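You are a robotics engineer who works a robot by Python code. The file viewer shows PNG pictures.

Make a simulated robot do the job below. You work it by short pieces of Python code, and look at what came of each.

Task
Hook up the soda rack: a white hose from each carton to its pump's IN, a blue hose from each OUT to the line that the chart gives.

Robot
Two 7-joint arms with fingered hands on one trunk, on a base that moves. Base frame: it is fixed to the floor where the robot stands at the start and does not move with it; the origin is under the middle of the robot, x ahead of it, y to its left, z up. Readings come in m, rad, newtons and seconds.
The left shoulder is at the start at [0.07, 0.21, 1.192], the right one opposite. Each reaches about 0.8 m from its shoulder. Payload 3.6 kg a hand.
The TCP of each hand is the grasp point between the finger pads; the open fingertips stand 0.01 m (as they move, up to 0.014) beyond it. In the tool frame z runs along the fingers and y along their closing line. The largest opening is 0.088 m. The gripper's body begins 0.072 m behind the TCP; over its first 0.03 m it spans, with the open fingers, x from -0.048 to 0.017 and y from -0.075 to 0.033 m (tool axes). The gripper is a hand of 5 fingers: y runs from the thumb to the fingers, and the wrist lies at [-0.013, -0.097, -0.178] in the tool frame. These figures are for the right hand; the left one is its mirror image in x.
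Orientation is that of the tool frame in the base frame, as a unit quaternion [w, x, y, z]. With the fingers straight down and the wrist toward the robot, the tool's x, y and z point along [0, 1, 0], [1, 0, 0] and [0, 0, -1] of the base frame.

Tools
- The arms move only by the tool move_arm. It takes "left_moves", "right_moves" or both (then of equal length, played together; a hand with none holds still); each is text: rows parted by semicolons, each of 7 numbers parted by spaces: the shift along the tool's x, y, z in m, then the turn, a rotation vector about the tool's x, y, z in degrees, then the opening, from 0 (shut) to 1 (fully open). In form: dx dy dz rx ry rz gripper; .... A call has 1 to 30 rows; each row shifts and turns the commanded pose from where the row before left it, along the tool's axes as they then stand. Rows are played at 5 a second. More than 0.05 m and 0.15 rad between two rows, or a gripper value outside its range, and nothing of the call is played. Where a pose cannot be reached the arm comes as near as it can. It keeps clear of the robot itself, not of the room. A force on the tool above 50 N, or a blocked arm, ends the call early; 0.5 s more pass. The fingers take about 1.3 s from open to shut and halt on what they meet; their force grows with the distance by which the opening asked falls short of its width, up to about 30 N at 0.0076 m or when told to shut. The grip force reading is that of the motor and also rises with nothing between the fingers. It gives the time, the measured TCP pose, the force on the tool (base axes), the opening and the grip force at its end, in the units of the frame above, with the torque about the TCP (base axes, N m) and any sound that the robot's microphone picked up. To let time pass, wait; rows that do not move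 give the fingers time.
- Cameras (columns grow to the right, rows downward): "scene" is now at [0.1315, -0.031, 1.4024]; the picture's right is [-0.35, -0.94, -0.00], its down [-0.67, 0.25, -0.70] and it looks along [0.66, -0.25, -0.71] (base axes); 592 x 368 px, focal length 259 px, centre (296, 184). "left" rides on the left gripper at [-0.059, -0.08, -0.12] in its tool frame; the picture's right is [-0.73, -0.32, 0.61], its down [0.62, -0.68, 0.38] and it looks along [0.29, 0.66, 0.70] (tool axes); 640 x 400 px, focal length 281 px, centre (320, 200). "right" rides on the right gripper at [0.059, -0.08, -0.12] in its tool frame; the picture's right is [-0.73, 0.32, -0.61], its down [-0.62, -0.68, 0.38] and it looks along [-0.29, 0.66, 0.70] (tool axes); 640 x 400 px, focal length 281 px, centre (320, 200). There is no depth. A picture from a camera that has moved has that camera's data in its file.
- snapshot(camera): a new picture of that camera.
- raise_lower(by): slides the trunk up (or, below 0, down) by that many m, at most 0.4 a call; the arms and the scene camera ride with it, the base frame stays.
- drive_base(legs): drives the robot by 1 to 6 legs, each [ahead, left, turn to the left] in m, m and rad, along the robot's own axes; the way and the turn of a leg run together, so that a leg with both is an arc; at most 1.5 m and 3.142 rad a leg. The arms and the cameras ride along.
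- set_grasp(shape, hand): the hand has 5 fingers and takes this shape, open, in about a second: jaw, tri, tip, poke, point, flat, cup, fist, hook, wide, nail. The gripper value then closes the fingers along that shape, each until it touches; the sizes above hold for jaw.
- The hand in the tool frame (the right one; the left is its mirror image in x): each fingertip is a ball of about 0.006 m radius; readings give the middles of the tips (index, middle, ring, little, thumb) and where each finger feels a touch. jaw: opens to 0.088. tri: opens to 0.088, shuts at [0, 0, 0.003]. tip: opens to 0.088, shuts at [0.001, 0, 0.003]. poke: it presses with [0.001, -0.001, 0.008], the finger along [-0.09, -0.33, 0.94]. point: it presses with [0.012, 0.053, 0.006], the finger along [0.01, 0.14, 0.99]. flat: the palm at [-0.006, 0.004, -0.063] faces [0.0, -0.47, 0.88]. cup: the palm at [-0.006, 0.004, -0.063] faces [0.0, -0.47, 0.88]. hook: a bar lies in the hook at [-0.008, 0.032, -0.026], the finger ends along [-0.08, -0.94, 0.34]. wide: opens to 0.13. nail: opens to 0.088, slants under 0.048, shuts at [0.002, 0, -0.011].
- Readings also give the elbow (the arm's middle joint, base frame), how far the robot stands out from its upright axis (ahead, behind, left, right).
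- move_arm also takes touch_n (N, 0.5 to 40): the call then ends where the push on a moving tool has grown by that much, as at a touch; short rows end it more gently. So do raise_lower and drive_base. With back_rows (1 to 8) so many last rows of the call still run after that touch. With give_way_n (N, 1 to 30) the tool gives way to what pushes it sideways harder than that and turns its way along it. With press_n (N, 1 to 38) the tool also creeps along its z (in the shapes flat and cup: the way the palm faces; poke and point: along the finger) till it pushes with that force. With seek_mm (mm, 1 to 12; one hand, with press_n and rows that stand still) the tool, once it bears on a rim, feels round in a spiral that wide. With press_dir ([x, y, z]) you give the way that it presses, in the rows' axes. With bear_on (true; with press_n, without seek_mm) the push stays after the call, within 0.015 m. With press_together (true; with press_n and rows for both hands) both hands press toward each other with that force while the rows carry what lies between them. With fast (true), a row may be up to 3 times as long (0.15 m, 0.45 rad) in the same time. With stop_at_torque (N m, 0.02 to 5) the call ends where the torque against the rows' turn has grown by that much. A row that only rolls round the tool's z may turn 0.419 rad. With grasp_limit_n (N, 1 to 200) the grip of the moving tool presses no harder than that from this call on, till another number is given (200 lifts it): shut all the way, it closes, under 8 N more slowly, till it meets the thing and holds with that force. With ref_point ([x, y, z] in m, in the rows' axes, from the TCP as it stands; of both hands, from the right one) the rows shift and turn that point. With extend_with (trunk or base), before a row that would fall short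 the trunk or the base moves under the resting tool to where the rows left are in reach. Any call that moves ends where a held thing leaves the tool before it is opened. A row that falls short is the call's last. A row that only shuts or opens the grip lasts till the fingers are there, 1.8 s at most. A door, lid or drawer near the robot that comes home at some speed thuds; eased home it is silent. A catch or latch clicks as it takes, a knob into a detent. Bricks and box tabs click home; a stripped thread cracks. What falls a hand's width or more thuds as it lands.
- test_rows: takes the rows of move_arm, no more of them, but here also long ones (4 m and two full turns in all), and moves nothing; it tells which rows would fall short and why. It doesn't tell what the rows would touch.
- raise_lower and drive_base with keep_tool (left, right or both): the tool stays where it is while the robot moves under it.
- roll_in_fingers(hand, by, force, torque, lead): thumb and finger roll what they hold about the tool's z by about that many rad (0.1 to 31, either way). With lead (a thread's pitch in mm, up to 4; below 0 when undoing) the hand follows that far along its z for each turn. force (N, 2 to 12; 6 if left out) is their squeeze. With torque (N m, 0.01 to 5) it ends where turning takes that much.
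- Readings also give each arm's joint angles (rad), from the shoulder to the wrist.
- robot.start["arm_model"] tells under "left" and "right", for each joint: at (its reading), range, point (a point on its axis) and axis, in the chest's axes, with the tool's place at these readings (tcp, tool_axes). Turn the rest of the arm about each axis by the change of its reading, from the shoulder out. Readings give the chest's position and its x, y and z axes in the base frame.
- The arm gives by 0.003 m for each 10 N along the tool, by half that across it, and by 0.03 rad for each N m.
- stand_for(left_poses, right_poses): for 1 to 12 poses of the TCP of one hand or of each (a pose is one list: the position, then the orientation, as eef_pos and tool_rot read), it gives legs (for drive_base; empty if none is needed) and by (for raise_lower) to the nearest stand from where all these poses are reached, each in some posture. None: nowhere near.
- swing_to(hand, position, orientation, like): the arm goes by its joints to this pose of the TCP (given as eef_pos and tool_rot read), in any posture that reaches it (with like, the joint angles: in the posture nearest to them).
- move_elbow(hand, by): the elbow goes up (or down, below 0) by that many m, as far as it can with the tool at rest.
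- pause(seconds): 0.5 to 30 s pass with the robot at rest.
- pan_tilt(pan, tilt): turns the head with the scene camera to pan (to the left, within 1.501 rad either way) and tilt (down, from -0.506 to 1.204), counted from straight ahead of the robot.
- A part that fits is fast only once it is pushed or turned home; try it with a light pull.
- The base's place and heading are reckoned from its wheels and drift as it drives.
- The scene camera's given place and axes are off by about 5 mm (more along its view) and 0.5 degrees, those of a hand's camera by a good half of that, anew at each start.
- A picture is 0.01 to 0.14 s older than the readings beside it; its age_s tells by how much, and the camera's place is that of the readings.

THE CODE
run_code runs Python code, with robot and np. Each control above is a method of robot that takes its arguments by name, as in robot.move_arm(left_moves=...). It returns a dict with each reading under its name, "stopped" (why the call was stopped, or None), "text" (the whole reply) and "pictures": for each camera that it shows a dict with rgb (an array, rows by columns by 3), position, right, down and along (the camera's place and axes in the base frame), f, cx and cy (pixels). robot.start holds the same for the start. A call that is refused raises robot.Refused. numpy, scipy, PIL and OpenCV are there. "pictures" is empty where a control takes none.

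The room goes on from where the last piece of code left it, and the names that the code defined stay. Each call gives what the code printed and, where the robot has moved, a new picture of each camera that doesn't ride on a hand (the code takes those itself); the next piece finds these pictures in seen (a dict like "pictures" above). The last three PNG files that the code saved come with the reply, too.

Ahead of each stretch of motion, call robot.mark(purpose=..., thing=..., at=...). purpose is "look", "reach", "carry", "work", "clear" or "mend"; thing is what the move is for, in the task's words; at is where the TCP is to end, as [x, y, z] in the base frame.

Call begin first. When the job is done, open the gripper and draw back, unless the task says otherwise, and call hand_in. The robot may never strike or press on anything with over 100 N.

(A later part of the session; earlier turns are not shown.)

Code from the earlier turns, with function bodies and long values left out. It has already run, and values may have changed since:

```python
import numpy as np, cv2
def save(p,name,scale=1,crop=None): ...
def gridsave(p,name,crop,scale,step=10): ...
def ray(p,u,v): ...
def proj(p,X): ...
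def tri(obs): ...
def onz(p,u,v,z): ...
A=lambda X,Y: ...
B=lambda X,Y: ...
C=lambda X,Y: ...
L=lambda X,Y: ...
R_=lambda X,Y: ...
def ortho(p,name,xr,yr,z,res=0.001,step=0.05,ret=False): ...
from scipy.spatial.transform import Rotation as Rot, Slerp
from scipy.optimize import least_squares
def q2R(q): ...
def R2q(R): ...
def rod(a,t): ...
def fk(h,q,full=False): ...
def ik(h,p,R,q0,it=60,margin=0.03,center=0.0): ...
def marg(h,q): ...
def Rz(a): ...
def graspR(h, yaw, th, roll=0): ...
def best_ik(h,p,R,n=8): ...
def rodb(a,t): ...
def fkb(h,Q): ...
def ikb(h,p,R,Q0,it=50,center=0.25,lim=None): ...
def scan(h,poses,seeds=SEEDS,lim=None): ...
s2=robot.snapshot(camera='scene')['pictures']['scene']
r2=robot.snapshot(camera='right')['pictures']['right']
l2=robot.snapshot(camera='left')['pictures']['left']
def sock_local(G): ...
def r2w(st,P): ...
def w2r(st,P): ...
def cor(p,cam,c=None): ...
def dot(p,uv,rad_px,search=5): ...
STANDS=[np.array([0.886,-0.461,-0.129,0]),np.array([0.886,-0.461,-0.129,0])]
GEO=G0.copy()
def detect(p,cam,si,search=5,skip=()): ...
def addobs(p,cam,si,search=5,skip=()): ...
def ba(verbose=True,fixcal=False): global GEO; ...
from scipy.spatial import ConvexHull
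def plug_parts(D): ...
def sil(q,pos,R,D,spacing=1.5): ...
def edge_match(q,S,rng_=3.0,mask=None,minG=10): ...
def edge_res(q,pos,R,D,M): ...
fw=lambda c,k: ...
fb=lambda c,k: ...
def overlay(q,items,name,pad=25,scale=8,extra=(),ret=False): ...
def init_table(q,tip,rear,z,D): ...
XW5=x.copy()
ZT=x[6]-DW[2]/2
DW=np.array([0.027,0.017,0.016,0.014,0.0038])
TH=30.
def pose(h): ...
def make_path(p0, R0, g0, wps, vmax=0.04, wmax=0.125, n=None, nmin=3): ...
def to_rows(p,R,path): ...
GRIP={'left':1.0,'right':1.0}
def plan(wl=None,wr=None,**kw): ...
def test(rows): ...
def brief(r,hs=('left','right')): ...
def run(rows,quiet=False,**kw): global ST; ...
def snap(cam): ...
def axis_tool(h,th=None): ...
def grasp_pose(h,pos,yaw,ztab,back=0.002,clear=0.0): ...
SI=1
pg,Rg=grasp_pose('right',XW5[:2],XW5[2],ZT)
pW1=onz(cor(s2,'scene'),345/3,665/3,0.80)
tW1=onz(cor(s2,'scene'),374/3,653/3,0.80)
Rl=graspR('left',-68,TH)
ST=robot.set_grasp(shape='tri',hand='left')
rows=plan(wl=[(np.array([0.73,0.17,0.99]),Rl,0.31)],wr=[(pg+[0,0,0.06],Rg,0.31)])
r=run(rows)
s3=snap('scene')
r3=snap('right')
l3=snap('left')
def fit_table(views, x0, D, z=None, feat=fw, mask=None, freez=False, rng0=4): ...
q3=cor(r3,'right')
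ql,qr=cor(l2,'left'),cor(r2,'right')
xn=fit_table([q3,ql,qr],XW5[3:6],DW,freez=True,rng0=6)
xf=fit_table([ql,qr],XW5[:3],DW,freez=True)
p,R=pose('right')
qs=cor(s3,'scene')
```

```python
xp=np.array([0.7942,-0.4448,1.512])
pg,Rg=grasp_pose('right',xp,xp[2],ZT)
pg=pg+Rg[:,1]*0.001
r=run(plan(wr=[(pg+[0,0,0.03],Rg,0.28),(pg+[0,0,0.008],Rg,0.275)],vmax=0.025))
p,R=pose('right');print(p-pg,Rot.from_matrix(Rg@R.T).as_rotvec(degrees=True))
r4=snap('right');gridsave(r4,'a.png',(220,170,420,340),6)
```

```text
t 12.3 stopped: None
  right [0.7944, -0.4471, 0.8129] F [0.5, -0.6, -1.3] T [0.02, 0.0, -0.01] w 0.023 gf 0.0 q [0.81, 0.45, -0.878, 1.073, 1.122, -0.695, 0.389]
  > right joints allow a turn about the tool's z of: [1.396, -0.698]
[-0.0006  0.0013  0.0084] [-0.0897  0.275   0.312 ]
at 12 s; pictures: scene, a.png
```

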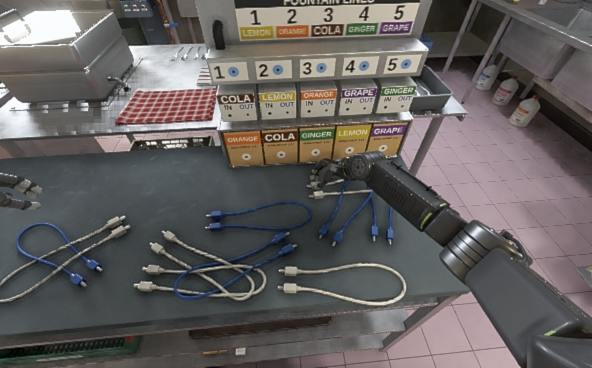

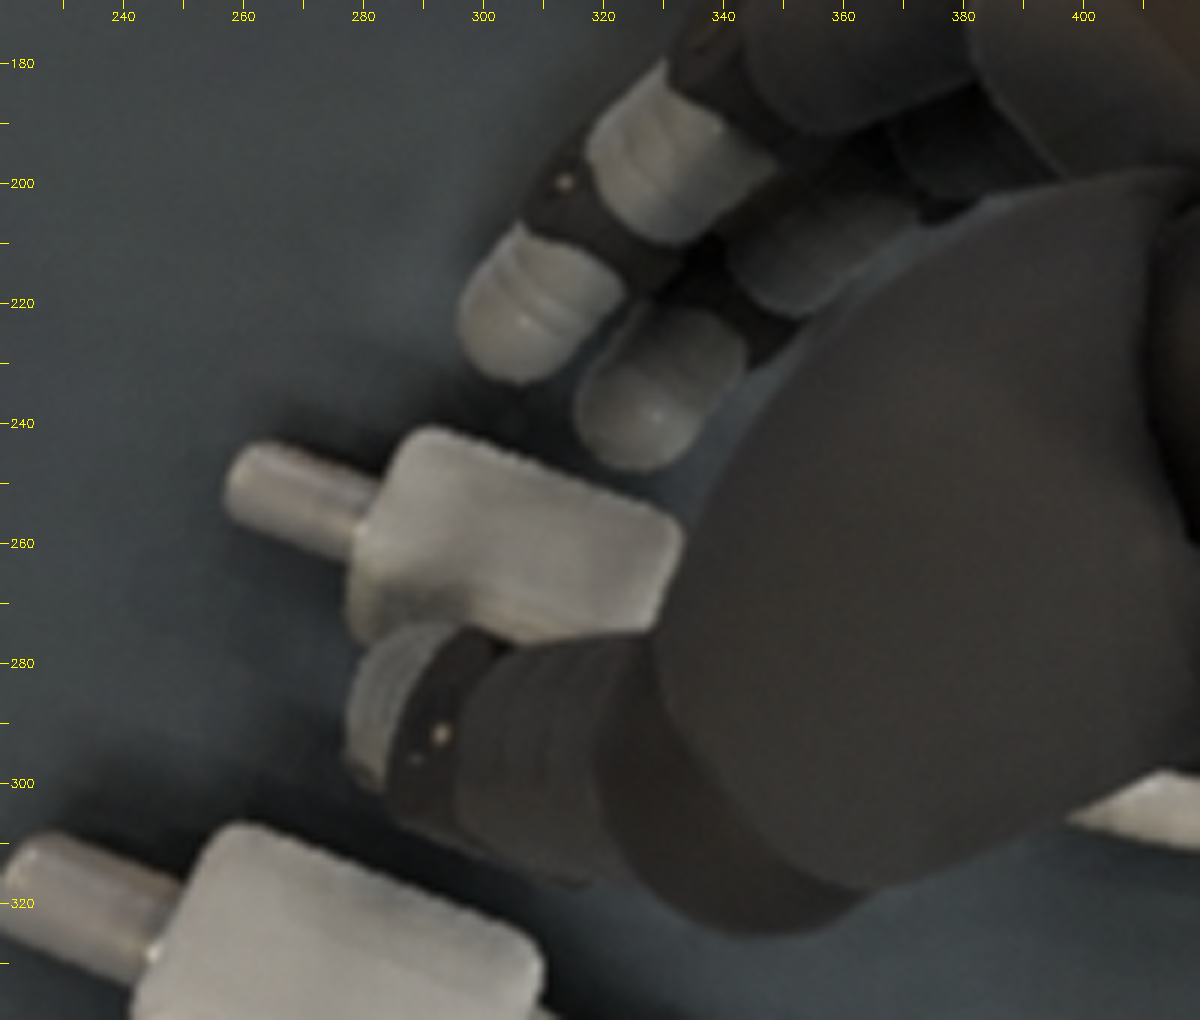

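```python
def line_rows(h,target,R2,n,g=None):
    p,R=pose(h);sl=Slerp([0,1],Rot.from_matrix(np.array([R,R2])));g=GRIP[h] if g is None else g
    return {h:to_rows(p,R,[(p+(target-p)*(i+1)/n,sl((i+1)/n).as_matrix(),g) for i in range(n)])}
r=run(line_rows('right',pg+[0,0,-0.004],Rg,8),touch_n=2.5)
print(r['text'])
r5=snap('right');gridsave(r5,'a.png',(220,170,420,340),6)
```

```text
t 14.5 stopped: stopped in row 8 (right hand): the force on the tool changed by as much as was asked; the commanded pose now lies on the row's line, as far along as the tool got
  right [0.7938, -0.4499, 0.8044] F [-0.1, 0.3, 0.6] T [-0.02, -0.04, -0.02] w 0.0232 gf 0.0 q [0.806, 0.435, -0.874, 1.028, 1.155, -0.679, 0.326]
  > right_touch: [-, [-0.0107, 0.017, 0.0098], -, -, -]
  > right joints allow a turn about the tool's z of: [1.396, -0.698]
  > stopped in row 8 (right hand): the force on the tool changed by as much as was asked; the commanded pose now lies on the row's line, as far along as the tool got
time_s: 14.5
left_eef_pos: [0.7307, 0.1718, 0.9892]
left_tool_rot: [0.216, 0.54, 0.8, -0.146]
left_contact_force: [-0.2, 1.2, 0.9]
left_wrist_torque: [-0.02, 0.01, 0.03]
left_gripper_width: 0.026
left_grip_force: 0.1
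left_shape: tri
left_fingertips: [[-0.0084, 0.02, 0.0034], [0.0084, 0.0189, 0.0025], [0.0206, -0.006, -0.0455], [0.0302, -0.0072, -0.0515], [-0.0009, -0.0199, 0.0032]]
left_joint angles: [1.55, 1.607, -1.717, 1.684, 1.548, -0.593, 0.771]
left_elbow: [0.311, 0.2576, 1.1885]
right_eef_pos: [0.7938, -0.4499, 0.8044]
right_tool_rot: [-0.177, 0.701, 0.664, 0.19]
right_contact_force: [-0.1, 0.3, 0.6]
right_wrist_torque: [-0.02, -0.04, -0.02]
right_gripper_width: 0.0232
right_grip_force: 0.0
right_shape: tri
right_fingertips: [[0.0085, 0.0182, 0.0031], [-0.0075, 0.0175, 0.0024], [-0.0213, -0.0062, -0.0468], [-0.0303, -0.0071, -0.0523], [-0.0005, -0.0191, 0.0034]]
right_touch: [-, [-0.0107, 0.017, 0.0098], -, -, -]
right_joint angles: [0.806, 0.435, -0.874, 1.028, 1.155, -0.679, 0.326]
right_elbow: [0.4055, -0.5992, 1.0091]
right joints allow a turn about the tool's z of: [1.396, -0.698]
trunk travel left (down, up): [-0.728, 0.212]
robot x, y, heading: [0.1605, -0.2419, -0.132]
stands out: [0.707, 0.267, 0.588, 0.395]
chest position: [0.1622, -0.242, 1.1923]
chest axes: [[0.9915, -0.1297, -0.0024], [0.1297, 0.9915, -0.0012], [0.0026, 0.0009, 1.0]]
head pan, tilt: [-0.098, 0.841]
stopped in row 8 (right hand): the force on the tool changed by as much as was asked; the commanded pose now lies on the row's line, as far along as the tool got
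at 14 s; pictures: scene, a.png
```

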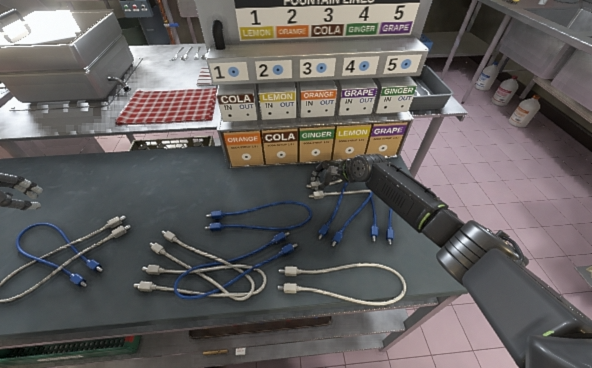

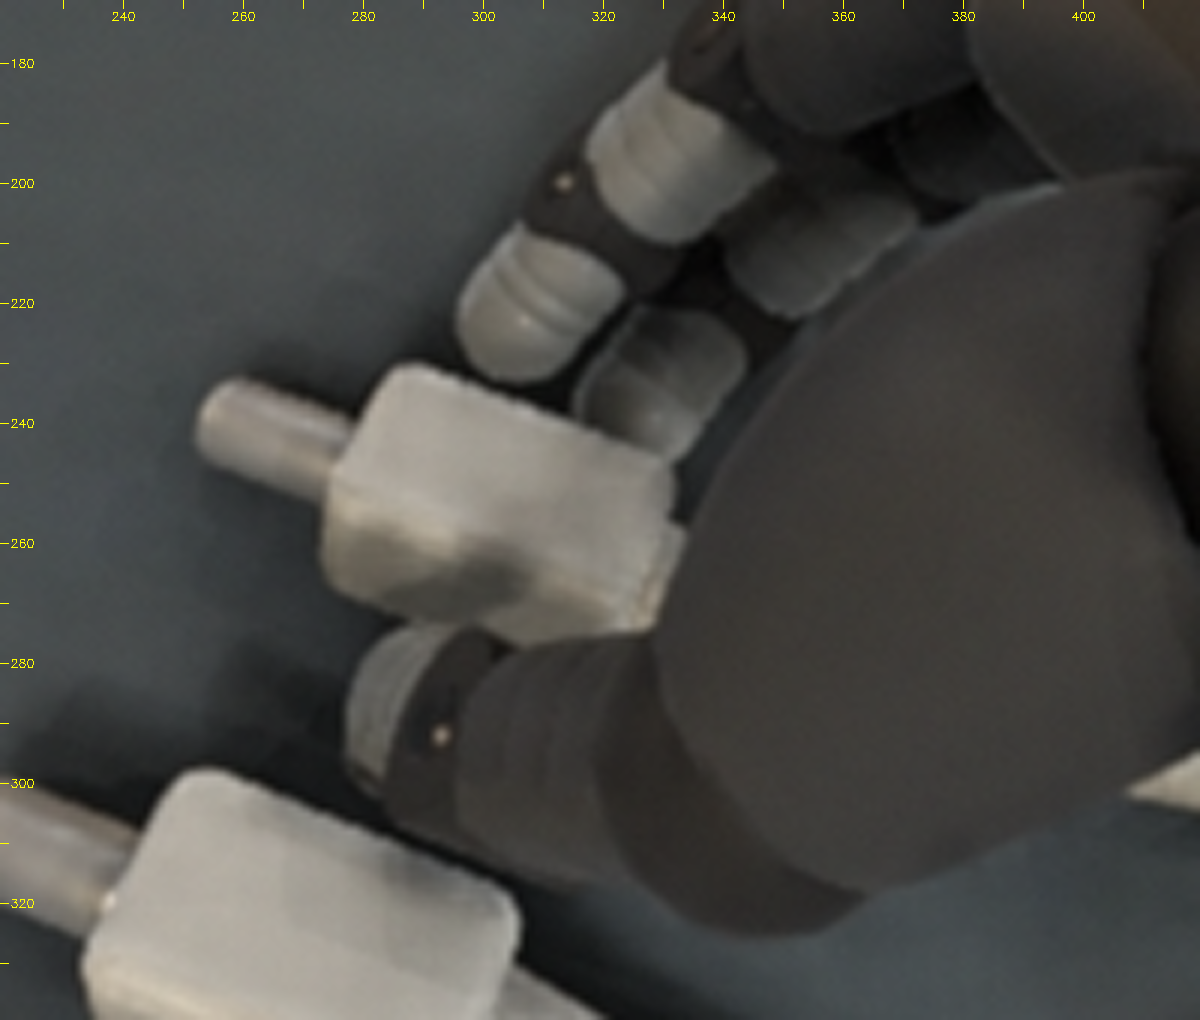

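```python
ZG=0.8044
r=run({'right':['0 0 0 0 0 0 0']})
print(r['right_fingertips'])
r6=snap('right');gridsave(r6,'a.png',(220,170,420,340),6)
```

```text
t 16.0 stopped: None
  right [0.7938, -0.45, 0.8042] F [0.3, 0.5, -0.8] T [-0.02, -0.04, -0.01] w 0.0104 gf 21.1 q [0.806, 0.435, -0.874, 1.028, 1.155, -0.679, 0.326]
  > left_mean force: [-0.16, -0.11, 0.25]
  > right_mean force: [0.33, 0.06, 0.38]
  > right_touch: [[0.0077, 0.0075, 0.0028], [-0.0067, 0.0097, 0.0029], -, -, [-0.0005, -0.0081, 0.0024]]
  > right joints allow a turn about the tool's z of: [1.396, -0.698]
[[0.0085, 0.0126, 0.0032], [-0.0065, 0.0113, 0.0032], [-0.0202, -0.0055, -0.0522], [-0.0302, -0.0074, -0.0561], [0.0001, -0.0117, 0.0014]]
at 16 s; pictures: scene, a.png
```

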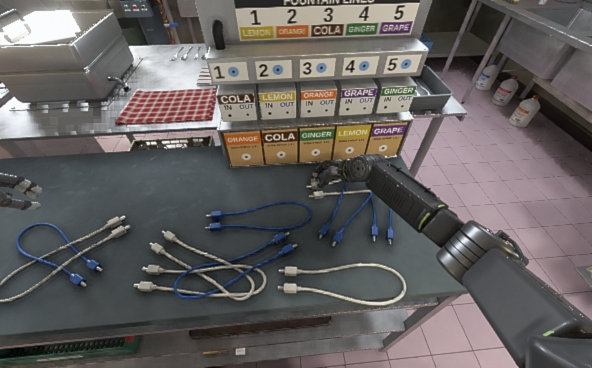

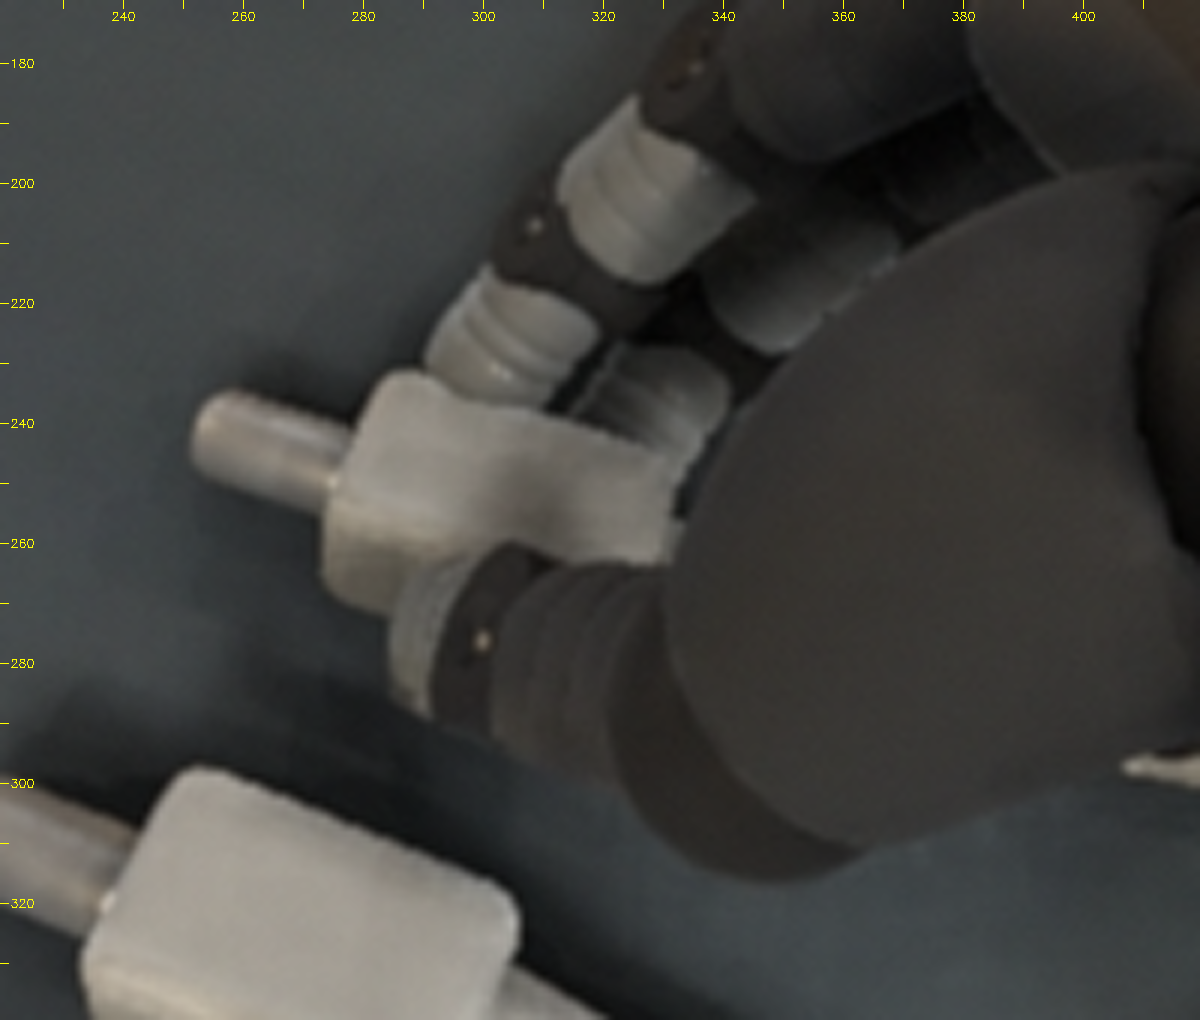

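```python
def tool_cam(p_img,h,st=None):
    # the corrected hand camera in the tool frame
    st=st or ST;p,R=np.array(st[h+'_eef_pos']),q2R(st[h+'_tool_rot']);q=cor(p_img,h)
    q['position']=R.T@(q['position']-p)
    for k in ('right','down','along'):q[k]=R.T@q[k]
    return q
qt=tool_cam(r6,'right');print({k:qt[k] for k in ('position','right','down','along')})
print({k:tool_cam(l3,'left')[k] for k in ('position','right','down','along')})
def nominal_inhand(h):
    Rg=graspR(h,0,TH);return Rg.T@np.array([0.0045,0,-0.005]),Rg.T
def fit_inhand(p_img,h,D,x0=None,rng0=5,name='a.png',y0=0.0,extra=()):
    q=tool_cam(p_img,h);q['feat']=fw if D is DW else fb
    c0,R0=nominal_inhand(h)
    sg=1 if h=='right' else -1
    def mask(u):
        U=u[0] if h=='right' else 640-u[0]
        return U>326 or (U>283 and u[1]>255) or (288<U<313 and u[1]<242)
    PR=lambda x:(c0+R0@x[:3],R0@Rot.from_rotvec(x[3:]).as_matrix())
    x=np.zeros(6) if x0 is None else np.array(x0,float)
    for it in range(8):
        M=edge_match(q,sil(q,*PR(x),D,1.0),rng0 if it<5 else 2,mask=mask,minG=6)
        f=lambda x:np.r_[edge_res(q,*PR(x),D,M),(PR(x)[0][1]-y0)/0.0002,x[3]/0.03,x[5]/0.01,x[4]/0.2]
        s=least_squares(f,x,loss='soft_l1',f_scale=0.4,x_scale=1e-3);x=s.x
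    c,R=PR(x);tip=c+R@[D[0]/2+D[3],0,0]
    print('in hand: offset mm',np.round(x[:3]*1e3,1),'rot deg',np.round(np.degrees(x[3:]),1),'rms',round(float(np.std(s.fun)),2),len(M),'tip',tip)
    if name:overlay(q,[(c,R,D)],name,30,7,extra=[tip]+list(extra))
    return dict(x=x,c=c,R=R,tip=tip,a=R[:,0])
IH=fit_inhand(r6,'right',DW)
def socket(k): return r2w(STANDS[SI],sock_local(GEO)[k])
def nrm(): return Rz(STANDS[SI][2])@[1,0,0]
def insert_pose(h,k,IH,gap,roll,S=None,n=None):
    n=nrm() if n is None else n;S=socket(k) if S is None else S
    R=graspR(h,np.degrees(np.arctan2(n[1],n[0])),TH,roll)
    a=R@IH['a'];v=np.cross(a,n);R=Rot.from_rotvec(v/max(np.linalg.norm(v),1e-9)*np.arctan2(np.linalg.norm(v),a@n)).as_matrix()@R
    return S-n*gap-R@IH['tip'],R
p,R=pose('right');n=nrm()
pi,Ri=insert_pose('right','i5',IH,0.02,30)
mid=lambda Ra,Rb,t:Slerp([0,1],Rot.from_matrix(np.array([Ra,Rb])))(t).as_matrix()
W=[(p+[0,0,0.06],R,0),(pi-n*0.07+(p-pi)*[0,0.15,0.1],mid(R,Ri,0.8),0),(pi,Ri,0)]
rows=plan(wr=W);test(rows);print(pi)
```

```text
{'position': array([ 0.0573, -0.0744, -0.1169]), 'right': array([-0.7295,  0.3207, -0.6041]), 'down': array([-0.6194, -0.6842,  0.3848]), 'along': array([-0.29  ,  0.655 ,  0.6978])}
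{'position': array([-0.0575, -0.0831, -0.1201]), 'right': array([-0.7253, -0.3223,  0.6083]), 'down': array([ 0.6238, -0.6814,  0.3828]), 'along': array([0.2911, 0.6572, 0.6953])}
in hand: offset mm [-0.3  0.   1.1] rot deg [-0.3  3.   1.6] rms 0.39 105 tip [ 0.0247 -0.0008  0.0204]
18 rows: every row is in reach
right fingertips at the last pose, as now bent (base frame): [[0.839, -0.678, 0.984], [0.827, -0.672, 0.977], [0.787, -0.669, 1.02], [0.776, -0.666, 1.019], [0.835, -0.654, 0.993]]
[ 0.8314 -0.6669  0.9885]
at 16 s; pictures: scene, a.png
```

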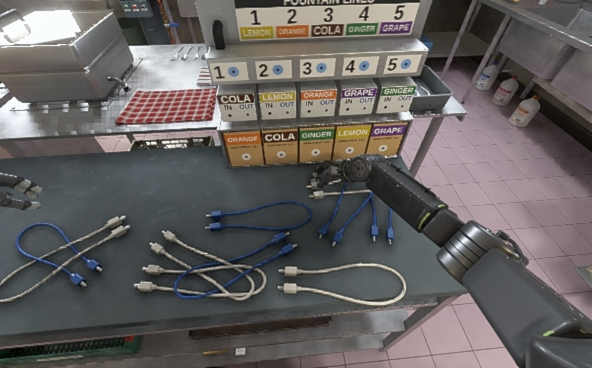

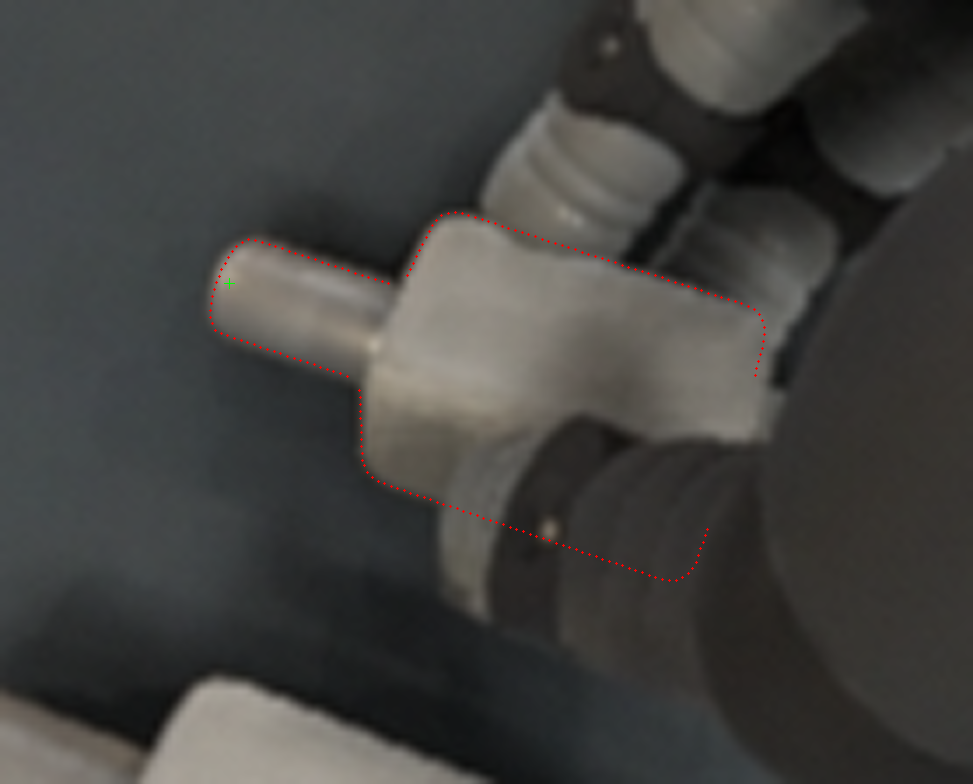

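```python
def hand_mask(h):
    def mask(u):
        U=u[0] if h=='right' else 640-u[0]
        return U>326 or (U>283 and u[1]>255) or (288<U<313 and u[1]<242)
    return mask
def inhand_on_table(img,h,D,xp,st=None):
    st=st or ST;q=cor(img,h);q['mask']=hand_mask(h)
    x,rms,nn=fit_table([q],xp,D,feat=fw if D is DW else fb,rng0=5)
    p,R=np.array(st[h+'_eef_pos']),q2R(st[h+'_tool_rot']);c=R.T@(x[[0,1,3]]-p);Rp=R.T@Rz(x[2]);c0,R0=nominal_inhand(h)
    xx=np.r_[R0.T@(c-c0),Rot.from_matrix(R0.T@Rp).as_rotvec()];tip=c+Rp@[D[0]/2+D[3],0,0]
    print('on table: offset mm',np.round(xx[:3]*1e3,1),'rot',np.round(np.degrees(xx[3:]),1),rms,nn,'tip',tip)
    return dict(x=xx,c=c,R=Rp,tip=tip,a=Rp[:,0])
IH=inhand_on_table(r6,'right',DW,xp)
pi,Ri=insert_pose('right','i5',IH,0.02,30)
W=[(p+[0,0,0.06],R,0),(pi-n*0.07+(p-pi)*[0,0.15,0.1],mid(R,Ri,0.8),0),(pi,Ri,0)]
robot.mark(purpose='carry',thing='white hose to the GINGER pump IN',at=(pi+n*0.034).tolist())
r=run(plan(wr=W,vmax=0.035))
r7=snap('right');s7=snap('scene')
save(r7,'b.png',2);gridsave(s7,'c.png',(260,60,480,300),5)
IH2=fit_inhand(r7,'right',DW,IH['x'])
```

```text
on table: offset mm [-0.4 -0.1  1. ] rot [0.2 0.1 3.3] 0.31 74 tip [ 0.0253 -0.0015  0.0193]
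t 20.3 stopped: None
  right [0.8325, -0.6669, 0.9889] F [0.0, 0.0, 0.2] T [0.01, 0.01, -0.01] w 0.0061 gf 27.5 q [1.325, 0.571, -1.068, 0.871, 0.897, -1.384, 2.143]
  > right_touch: [-, [-0.0072, 0.0174, 0.0047], -, -, [-0.0028, -0.001, -0.0015]]
  > right joints allow a turn about the tool's z of: [0.349, -1.571]
in hand: offset mm [ 2.   0.  -1.6] rot deg [ 0.5 -6.9  0.1] rms 0.81 60 tip [ 0.0276 -0.      0.0197]
at 20 s; pictures: scene, b.png, c.png, a.png
```

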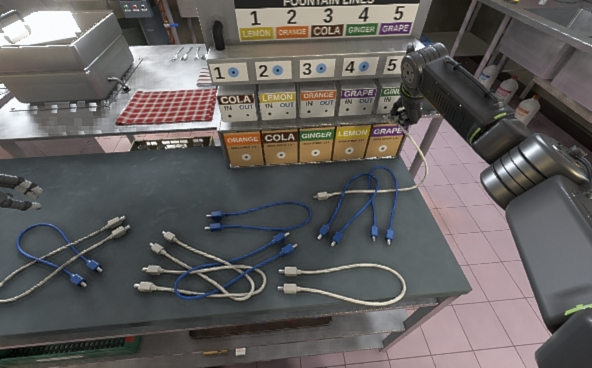

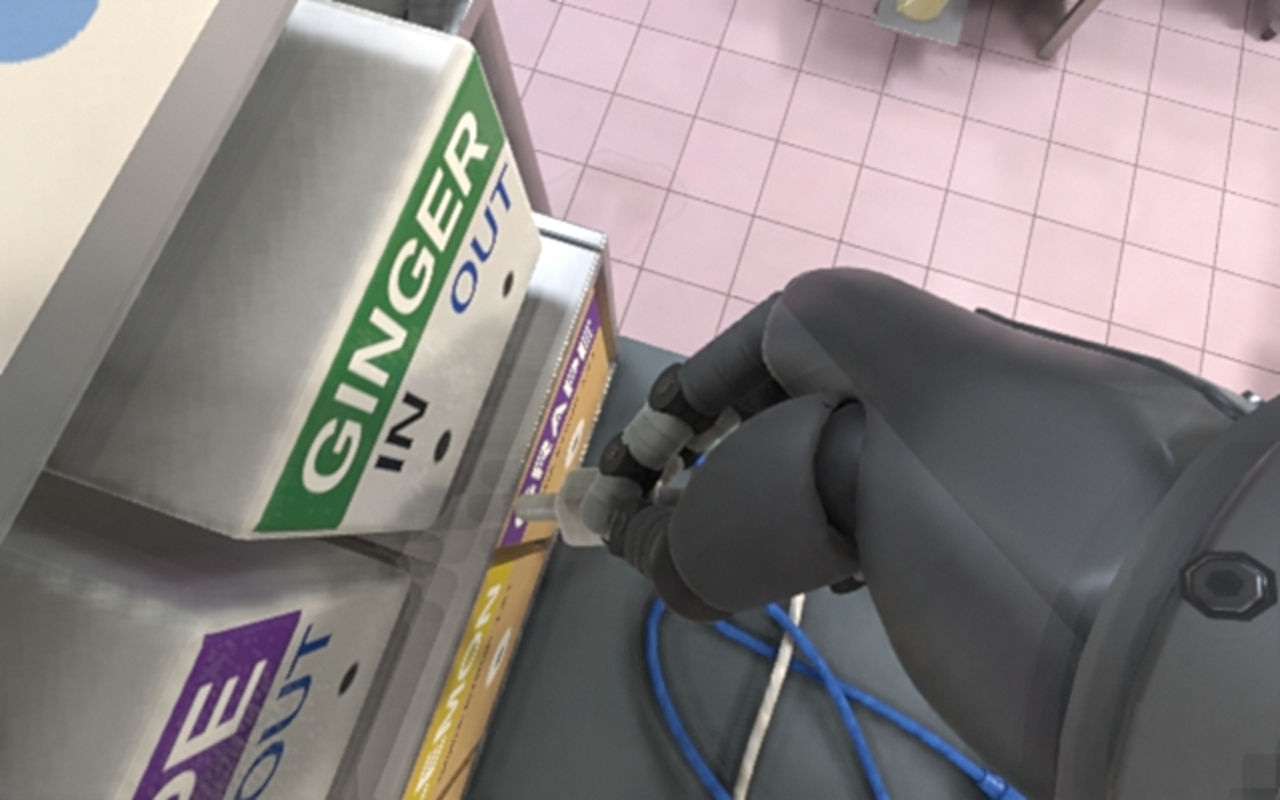

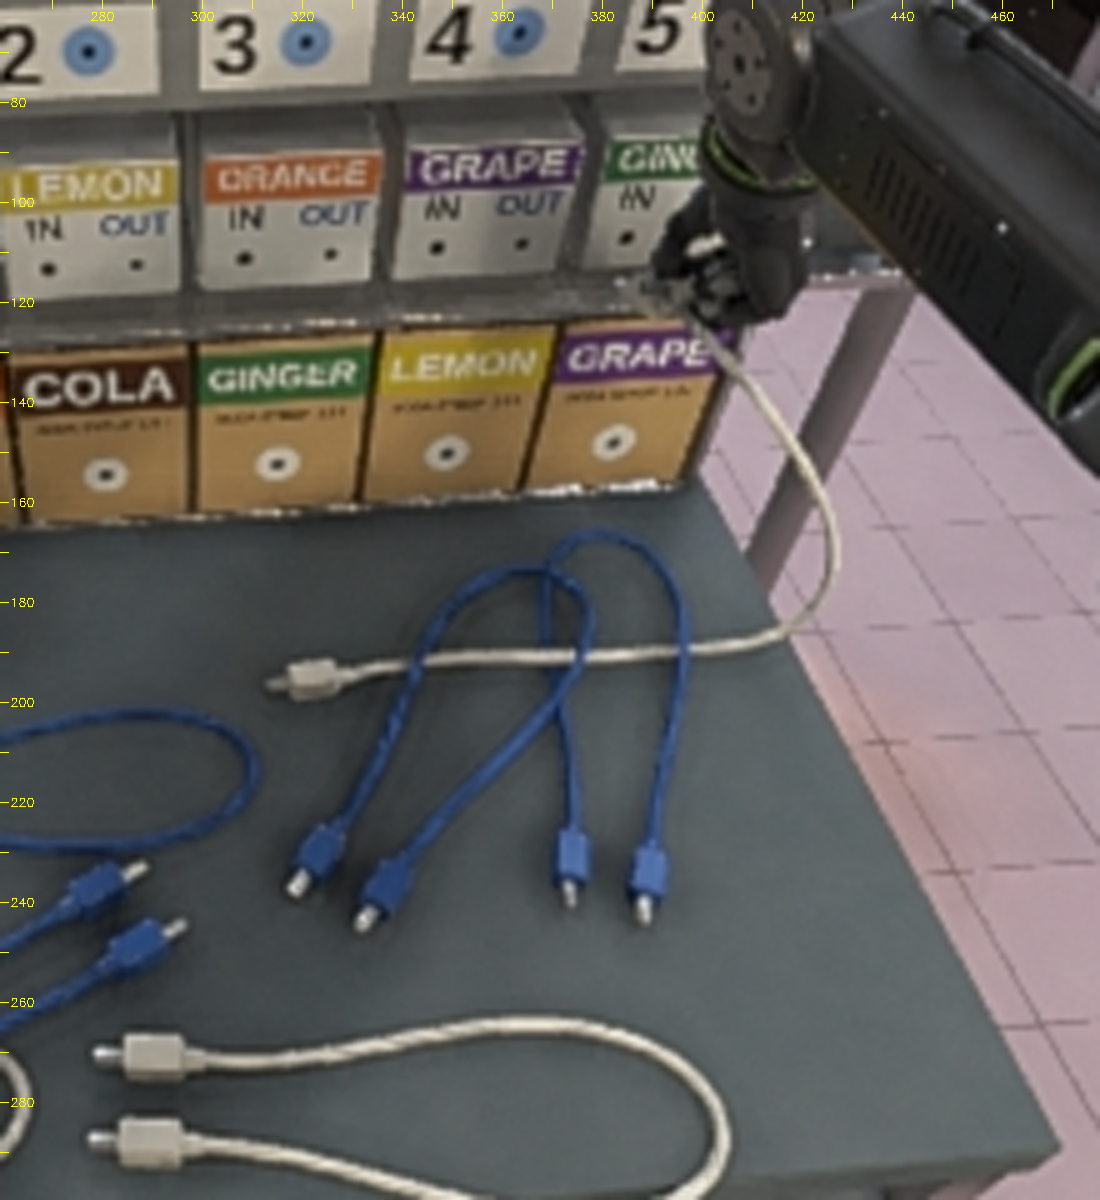

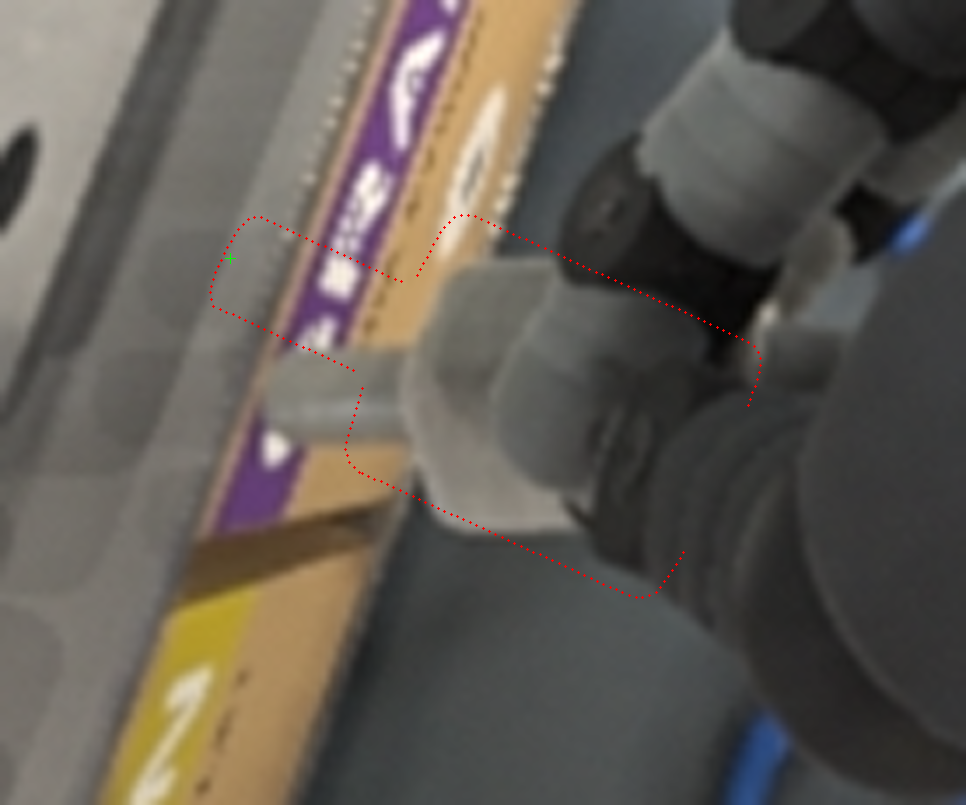

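```python
print(ST['text'])
r8=snap('right');s8=snap('scene')
gridsave(r8,'a.png',(240,205,360,295),10,5);gridsave(s8,'b.png',(372,95,428,140),20,5)
print(addobs(r7,'right',1,8))
```

```text
time_s: 20.3
left_eef_pos: [0.7306, 0.1715, 0.9895]
left_tool_rot: [0.216, 0.54, 0.8, -0.146]
left_contact_force: [0.0, -0.5, -0.3]
left_wrist_torque: [0.03, -0.01, 0.02]
left_gripper_width: 0.026
left_grip_force: 0.0
left_shape: tri
left_fingertips: [[-0.0084, 0.02, 0.0034], [0.0084, 0.0189, 0.0025], [0.0206, -0.006, -0.0455], [0.0302, -0.0072, -0.0515], [-0.0009, -0.0199, 0.0032]]
left_joint angles: [1.546, 1.609, -1.719, 1.684, 1.548, -0.586, 0.77]
left_elbow: [0.3139, 0.2615, 1.1899]
right_eef_pos: [0.8325, -0.6669, 0.9889]
right_tool_rot: [-0.228, 0.926, -0.156, 0.257]
right_contact_force: [0.0, 0.0, 0.2]
right_wrist_torque: [0.01, 0.01, -0.01]
right_gripper_width: 0.0061
right_grip_force: 27.5
right_shape: tri
right_fingertips: [[0.0054, -0.0039, -0.002], [-0.0069, 0.0168, 0.0052], [-0.0207, -0.0048, -0.0551], [-0.0314, -0.0046, -0.0583], [-0.0026, -0.0022, -0.0008]]
right_touch: [-, [-0.0072, 0.0174, 0.0047], -, -, [-0.0028, -0.001, -0.0015]]
right_joint angles: [1.325, 0.571, -1.068, 0.871, 0.897, -1.384, 2.143]
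right_elbow: [0.4452, -0.6383, 1.1431]
right joints allow a turn about the tool's z of: [0.349, -1.571]
trunk travel left (down, up): [-0.728, 0.212]
robot x, y, heading: [0.1605, -0.2419, -0.132]
stands out: [0.735, 0.267, 0.587, 0.426]
chest position: [0.1632, -0.2436, 1.1928]
chest axes: [[0.9915, -0.1298, -0.0027], [0.1298, 0.9915, -0.0007], [0.0028, 0.0003, 1.0]]
head pan, tilt: [-0.098, 0.841]
{'o4': array([174.1211, 339.5655]), 'i5': array([221.1842, 223.3133]), 'o5': array([254.0636, 142.1936])}
at 20 s; pictures: a.png, b.png
```

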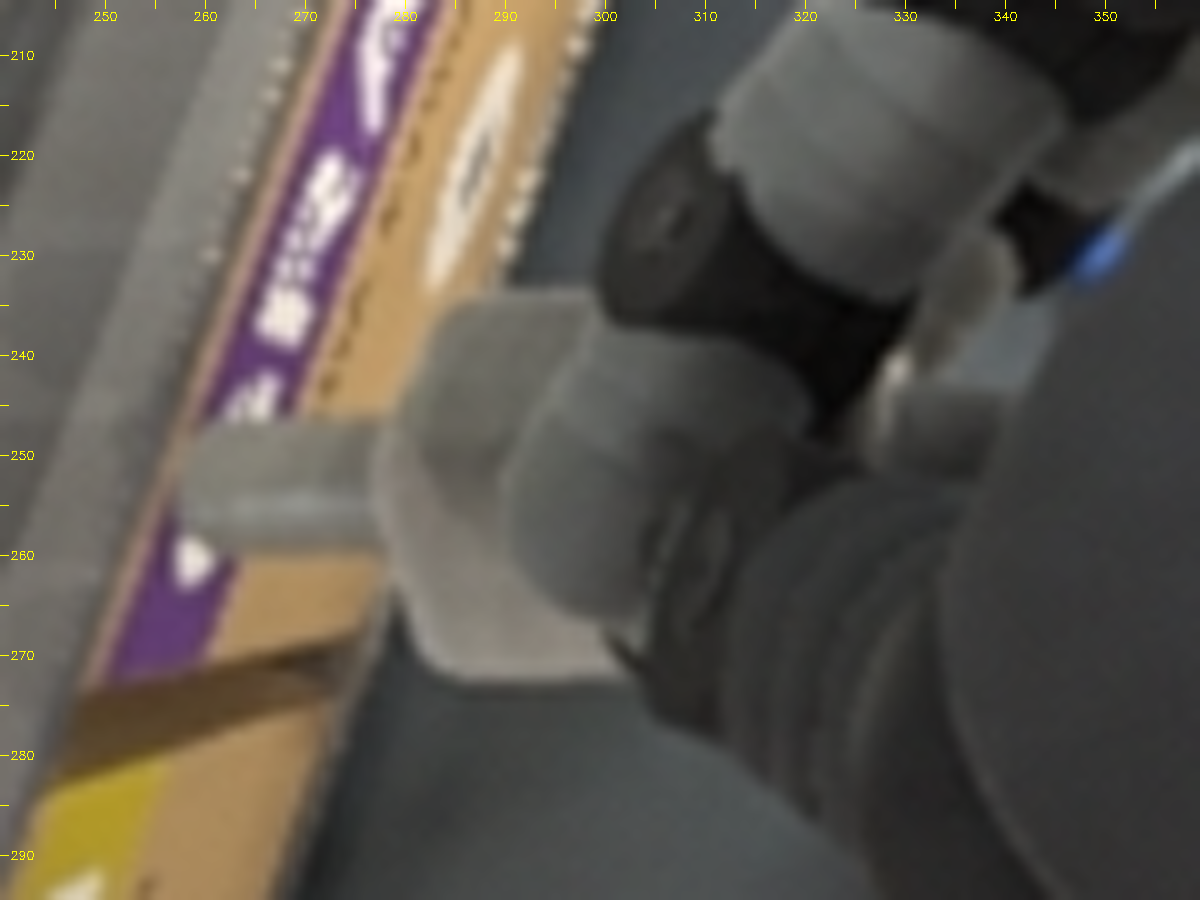

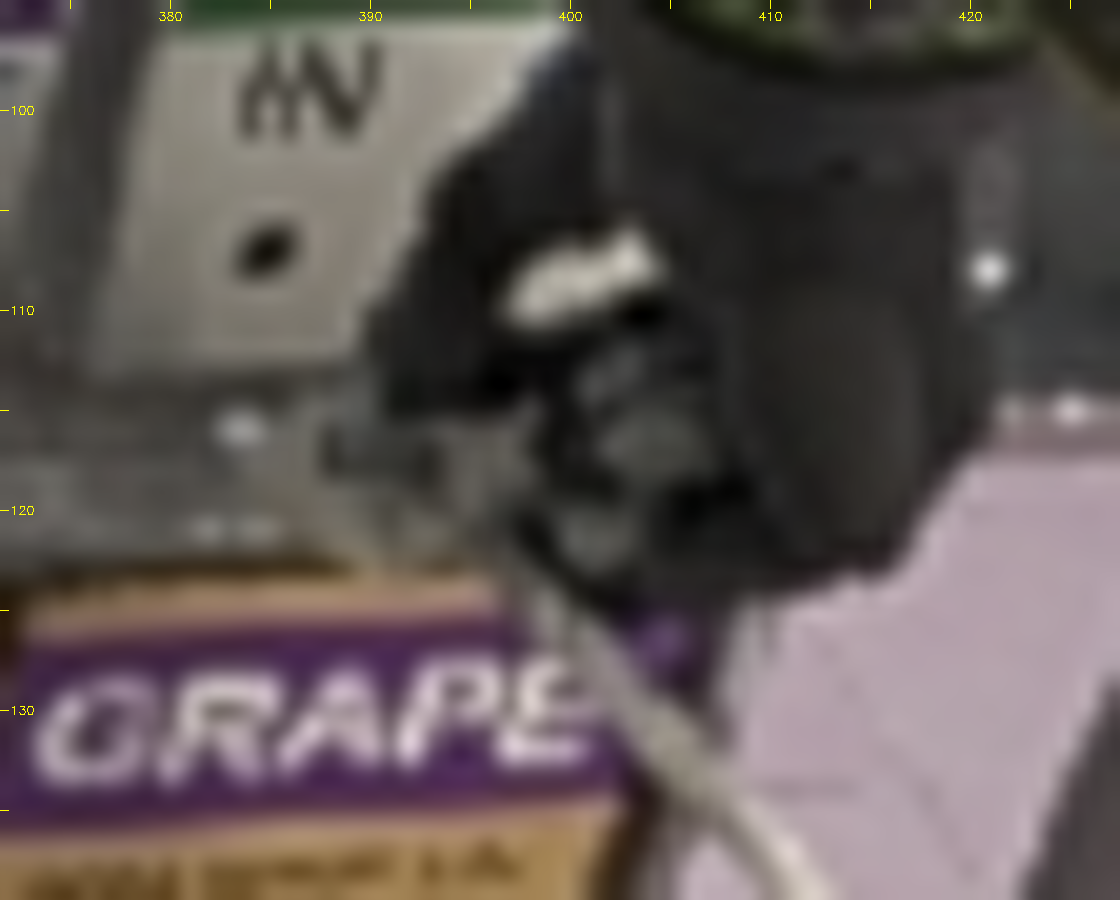

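```python
ba()
qt=tool_cam(r8,'right');p,R=pose('right')
def cam_in_tool(img,cam,h,st=None):
    st=st or ST;p,R=np.array(st[h+'_eef_pos']),q2R(st[h+'_tool_rot']);q=cor(img,cam)
    q['position']=R.T@(q['position']-p)
    for k in ('right','down','along'):q[k]=R.T@q[k]
    return q
qs=cam_in_tool(s8,'scene','right')
a_=lambda L:np.array([[240+x/10,205+y/10] for x,y in L])
box_pts=a_([(590,288),(510,288),(455,305),(425,352),(385,425),(375,490),(390,575),(420,650),(460,678),(540,680),(610,680)])
pin_pts=a_([(350,414),(290,416),(230,420),(195,432),(180,480),(195,530),(250,550),(300,551),(360,552)])
def hull_d(q,P,pts):
    h=ConvexHull(proj(q,P));return (pts@h.equations[:,:2].T+h.equations[:,2]).max(1)
ft=np.array(ST['right_fingertips']);nn=ft[1]-ft[4];nn/=np.linalg.norm(nn);cm=(ft[1]+ft[4])/2
def f(x,ws=1):
    c=x[:3];Rp=IH['R']@Rot.from_rotvec(x[3:]).as_matrix();P=[pp@Rp.T+c for pp in plug_parts(DW)]
    return np.r_[hull_d(qt,P[0],box_pts)/0.4,hull_d(qt,P[1],pin_pts)/0.4,(c-cm)@Rp[:,1]/0.0007,(nn@Rp[:,0])/0.3,(nn@Rp[:,2])/0.3,
      ws*(proj(qs,c+Rp@[0.026,0,0])-[383.8,116.3])/0.8, ws*(proj(qs,c+Rp@[-0.025,0,0])-[397.5,122])/1.5]
for ws in (0,1):
  for x0 in ([0,0,0],[0,0.4,0],[0,0,0.4],[0,-0.3,0.5]):
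    s=least_squares(f,np.r_[IH['c']+[0,0.006,0.003],x0],x_scale=[1e-3]*3+[.05]*3,args=(ws,));x=s.x
    Rp=IH['R']@Rot.from_rotvec(x[3:]).as_matrix();tip=x[:3]+Rp@[0.0275,0,0]
    print(ws,round(s.cost,1),x[:3],np.degrees(x[3:]).round(1),'axis w',R@Rp[:,0],'tip',p+R@tip,proj(qs,tip),'pinch in plug',Rp.T@(ft[1]-x[:3]),Rp.T@(ft[4]-x[:3]))
print(socket('i5'),nrm())
overlay(qt,[(x[:3],Rp,DW)],'a.png',25,9);overlay(qs,[(x[:3],Rp,DW)],'b.png',15,20)
```

```text
GEO [ 0.112   0.8385  0.0135  0.9843  0.0251 -0.0249  0.0286  1.1003 -0.0048] [0.0003 0.0017 0.0004 0.0015 0.0002 0.0001 0.0005 0.0014 0.0002]
scene [ 0.0012  0.0004  0.0002  0.0025 -0.0023  0.0039] [0.0015 0.0017 0.0016 0.002  0.0017 0.0016]
left [-0.0007  0.0017 -0.0018 -0.0012 -0.0007  0.0002] [0.0011 0.0011 0.0013 0.0023 0.0018 0.0017]
right [ 0.0025  0.0003  0.0052 -0.0017 -0.0021  0.0059] [0.001  0.0008 0.0013 0.0018 0.0013 0.0015]
stands [[ 0.9004 -0.4708 -0.1334 -0.0001]
 [ 0.8977 -0.4745 -0.1386  0.0001]] [0.0016 0.001  0.0022 0.0003 0.0009 0.0009 0.002  0.0003]
rms [0.05, 0.05, 0.03, 0.04, 0.05, 0.05, 0.02, 0.04, 0.02, 0.02]
0 4.5 [-0.0024  0.0044  0.0102] [17.8 22.8  4. ] axis w [ 0.9504  0.1751 -0.2572] tip [ 0.8615 -0.6613  0.9709] [383.72   116.4477] pinch in plug [-0.0088 -0.0107  0.0025] [-0.0074  0.0095  0.0042]
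0 4.5 [-0.0024  0.0044  0.0102] [17.8 22.8  4. ] axis w [ 0.9504  0.1751 -0.2572] tip [ 0.8615 -0.6613  0.9709] [383.72   116.4477] pinch in plug [-0.0088 -0.0107  0.0025] [-0.0074  0.0095  0.0042]
0 4.5 [-0.0024  0.0044  0.0102] [17.8 22.8  4. ] axis w [ 0.9504  0.175  -0.2572] tip [ 0.8615 -0.6613  0.9709] [383.72   116.4478] pinch in plug [-0.0088 -0.0107  0.0025] [-0.0074  0.0095  0.0042]
0 32.2 [-0.0036  0.0057  0.0131] [  6.9 -22.2  33.9] axis w [0.7888 0.1493 0.5962] tip [ 0.8575 -0.6617  0.991 ] [386.2638 111.0693] pinch in plug [-0.0092 -0.0046  0.0095] [0.0048 0.01   0.0115]
1 5.0 [-0.0024  0.0043  0.0101] [17.9 22.8  4.1] axis w [ 0.9503  0.1757 -0.2569] tip [ 0.8615 -0.6613  0.971 ] [383.7307 116.4178] pinch in plug [-0.0088 -0.0108  0.0025] [-0.0074  0.0095  0.0041]
1 5.0 [-0.0024  0.0043  0.0101] [17.9 22.8  4.1] axis w [ 0.9503  0.1757 -0.2569] tip [ 0.8615 -0.6613  0.971 ] [383.7307 116.4178] pinch in plug [-0.0088 -0.0108  0.0025] [-0.0074  0.0095  0.0041]
1 5.0 [-0.0024  0.0043  0.0101] [17.9 22.8  4.1] axis w [ 0.9503  0.1757 -0.2569] tip [ 0.8615 -0.6613  0.971 ] [383.7307 116.4178] pinch in plug [-0.0088 -0.0108  0.0025] [-0.0074  0.0095  0.0041]
1 236.2 [-0.0005  0.0007  0.0043] [-19.7 -35.4  29.1] axis w [0.727  0.1427 0.6717] tip [ 0.8543 -0.6619  1.0035] [387.9974 107.7118] pinch in plug [-0.0147 -0.0092 -0.0017] [0.0003 0.0025 0.0057]
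[ 0.8835 -0.6734  0.9844] [ 0.9904 -0.1381  0.    ]
at 20 s; pictures: a.png, b.png
```

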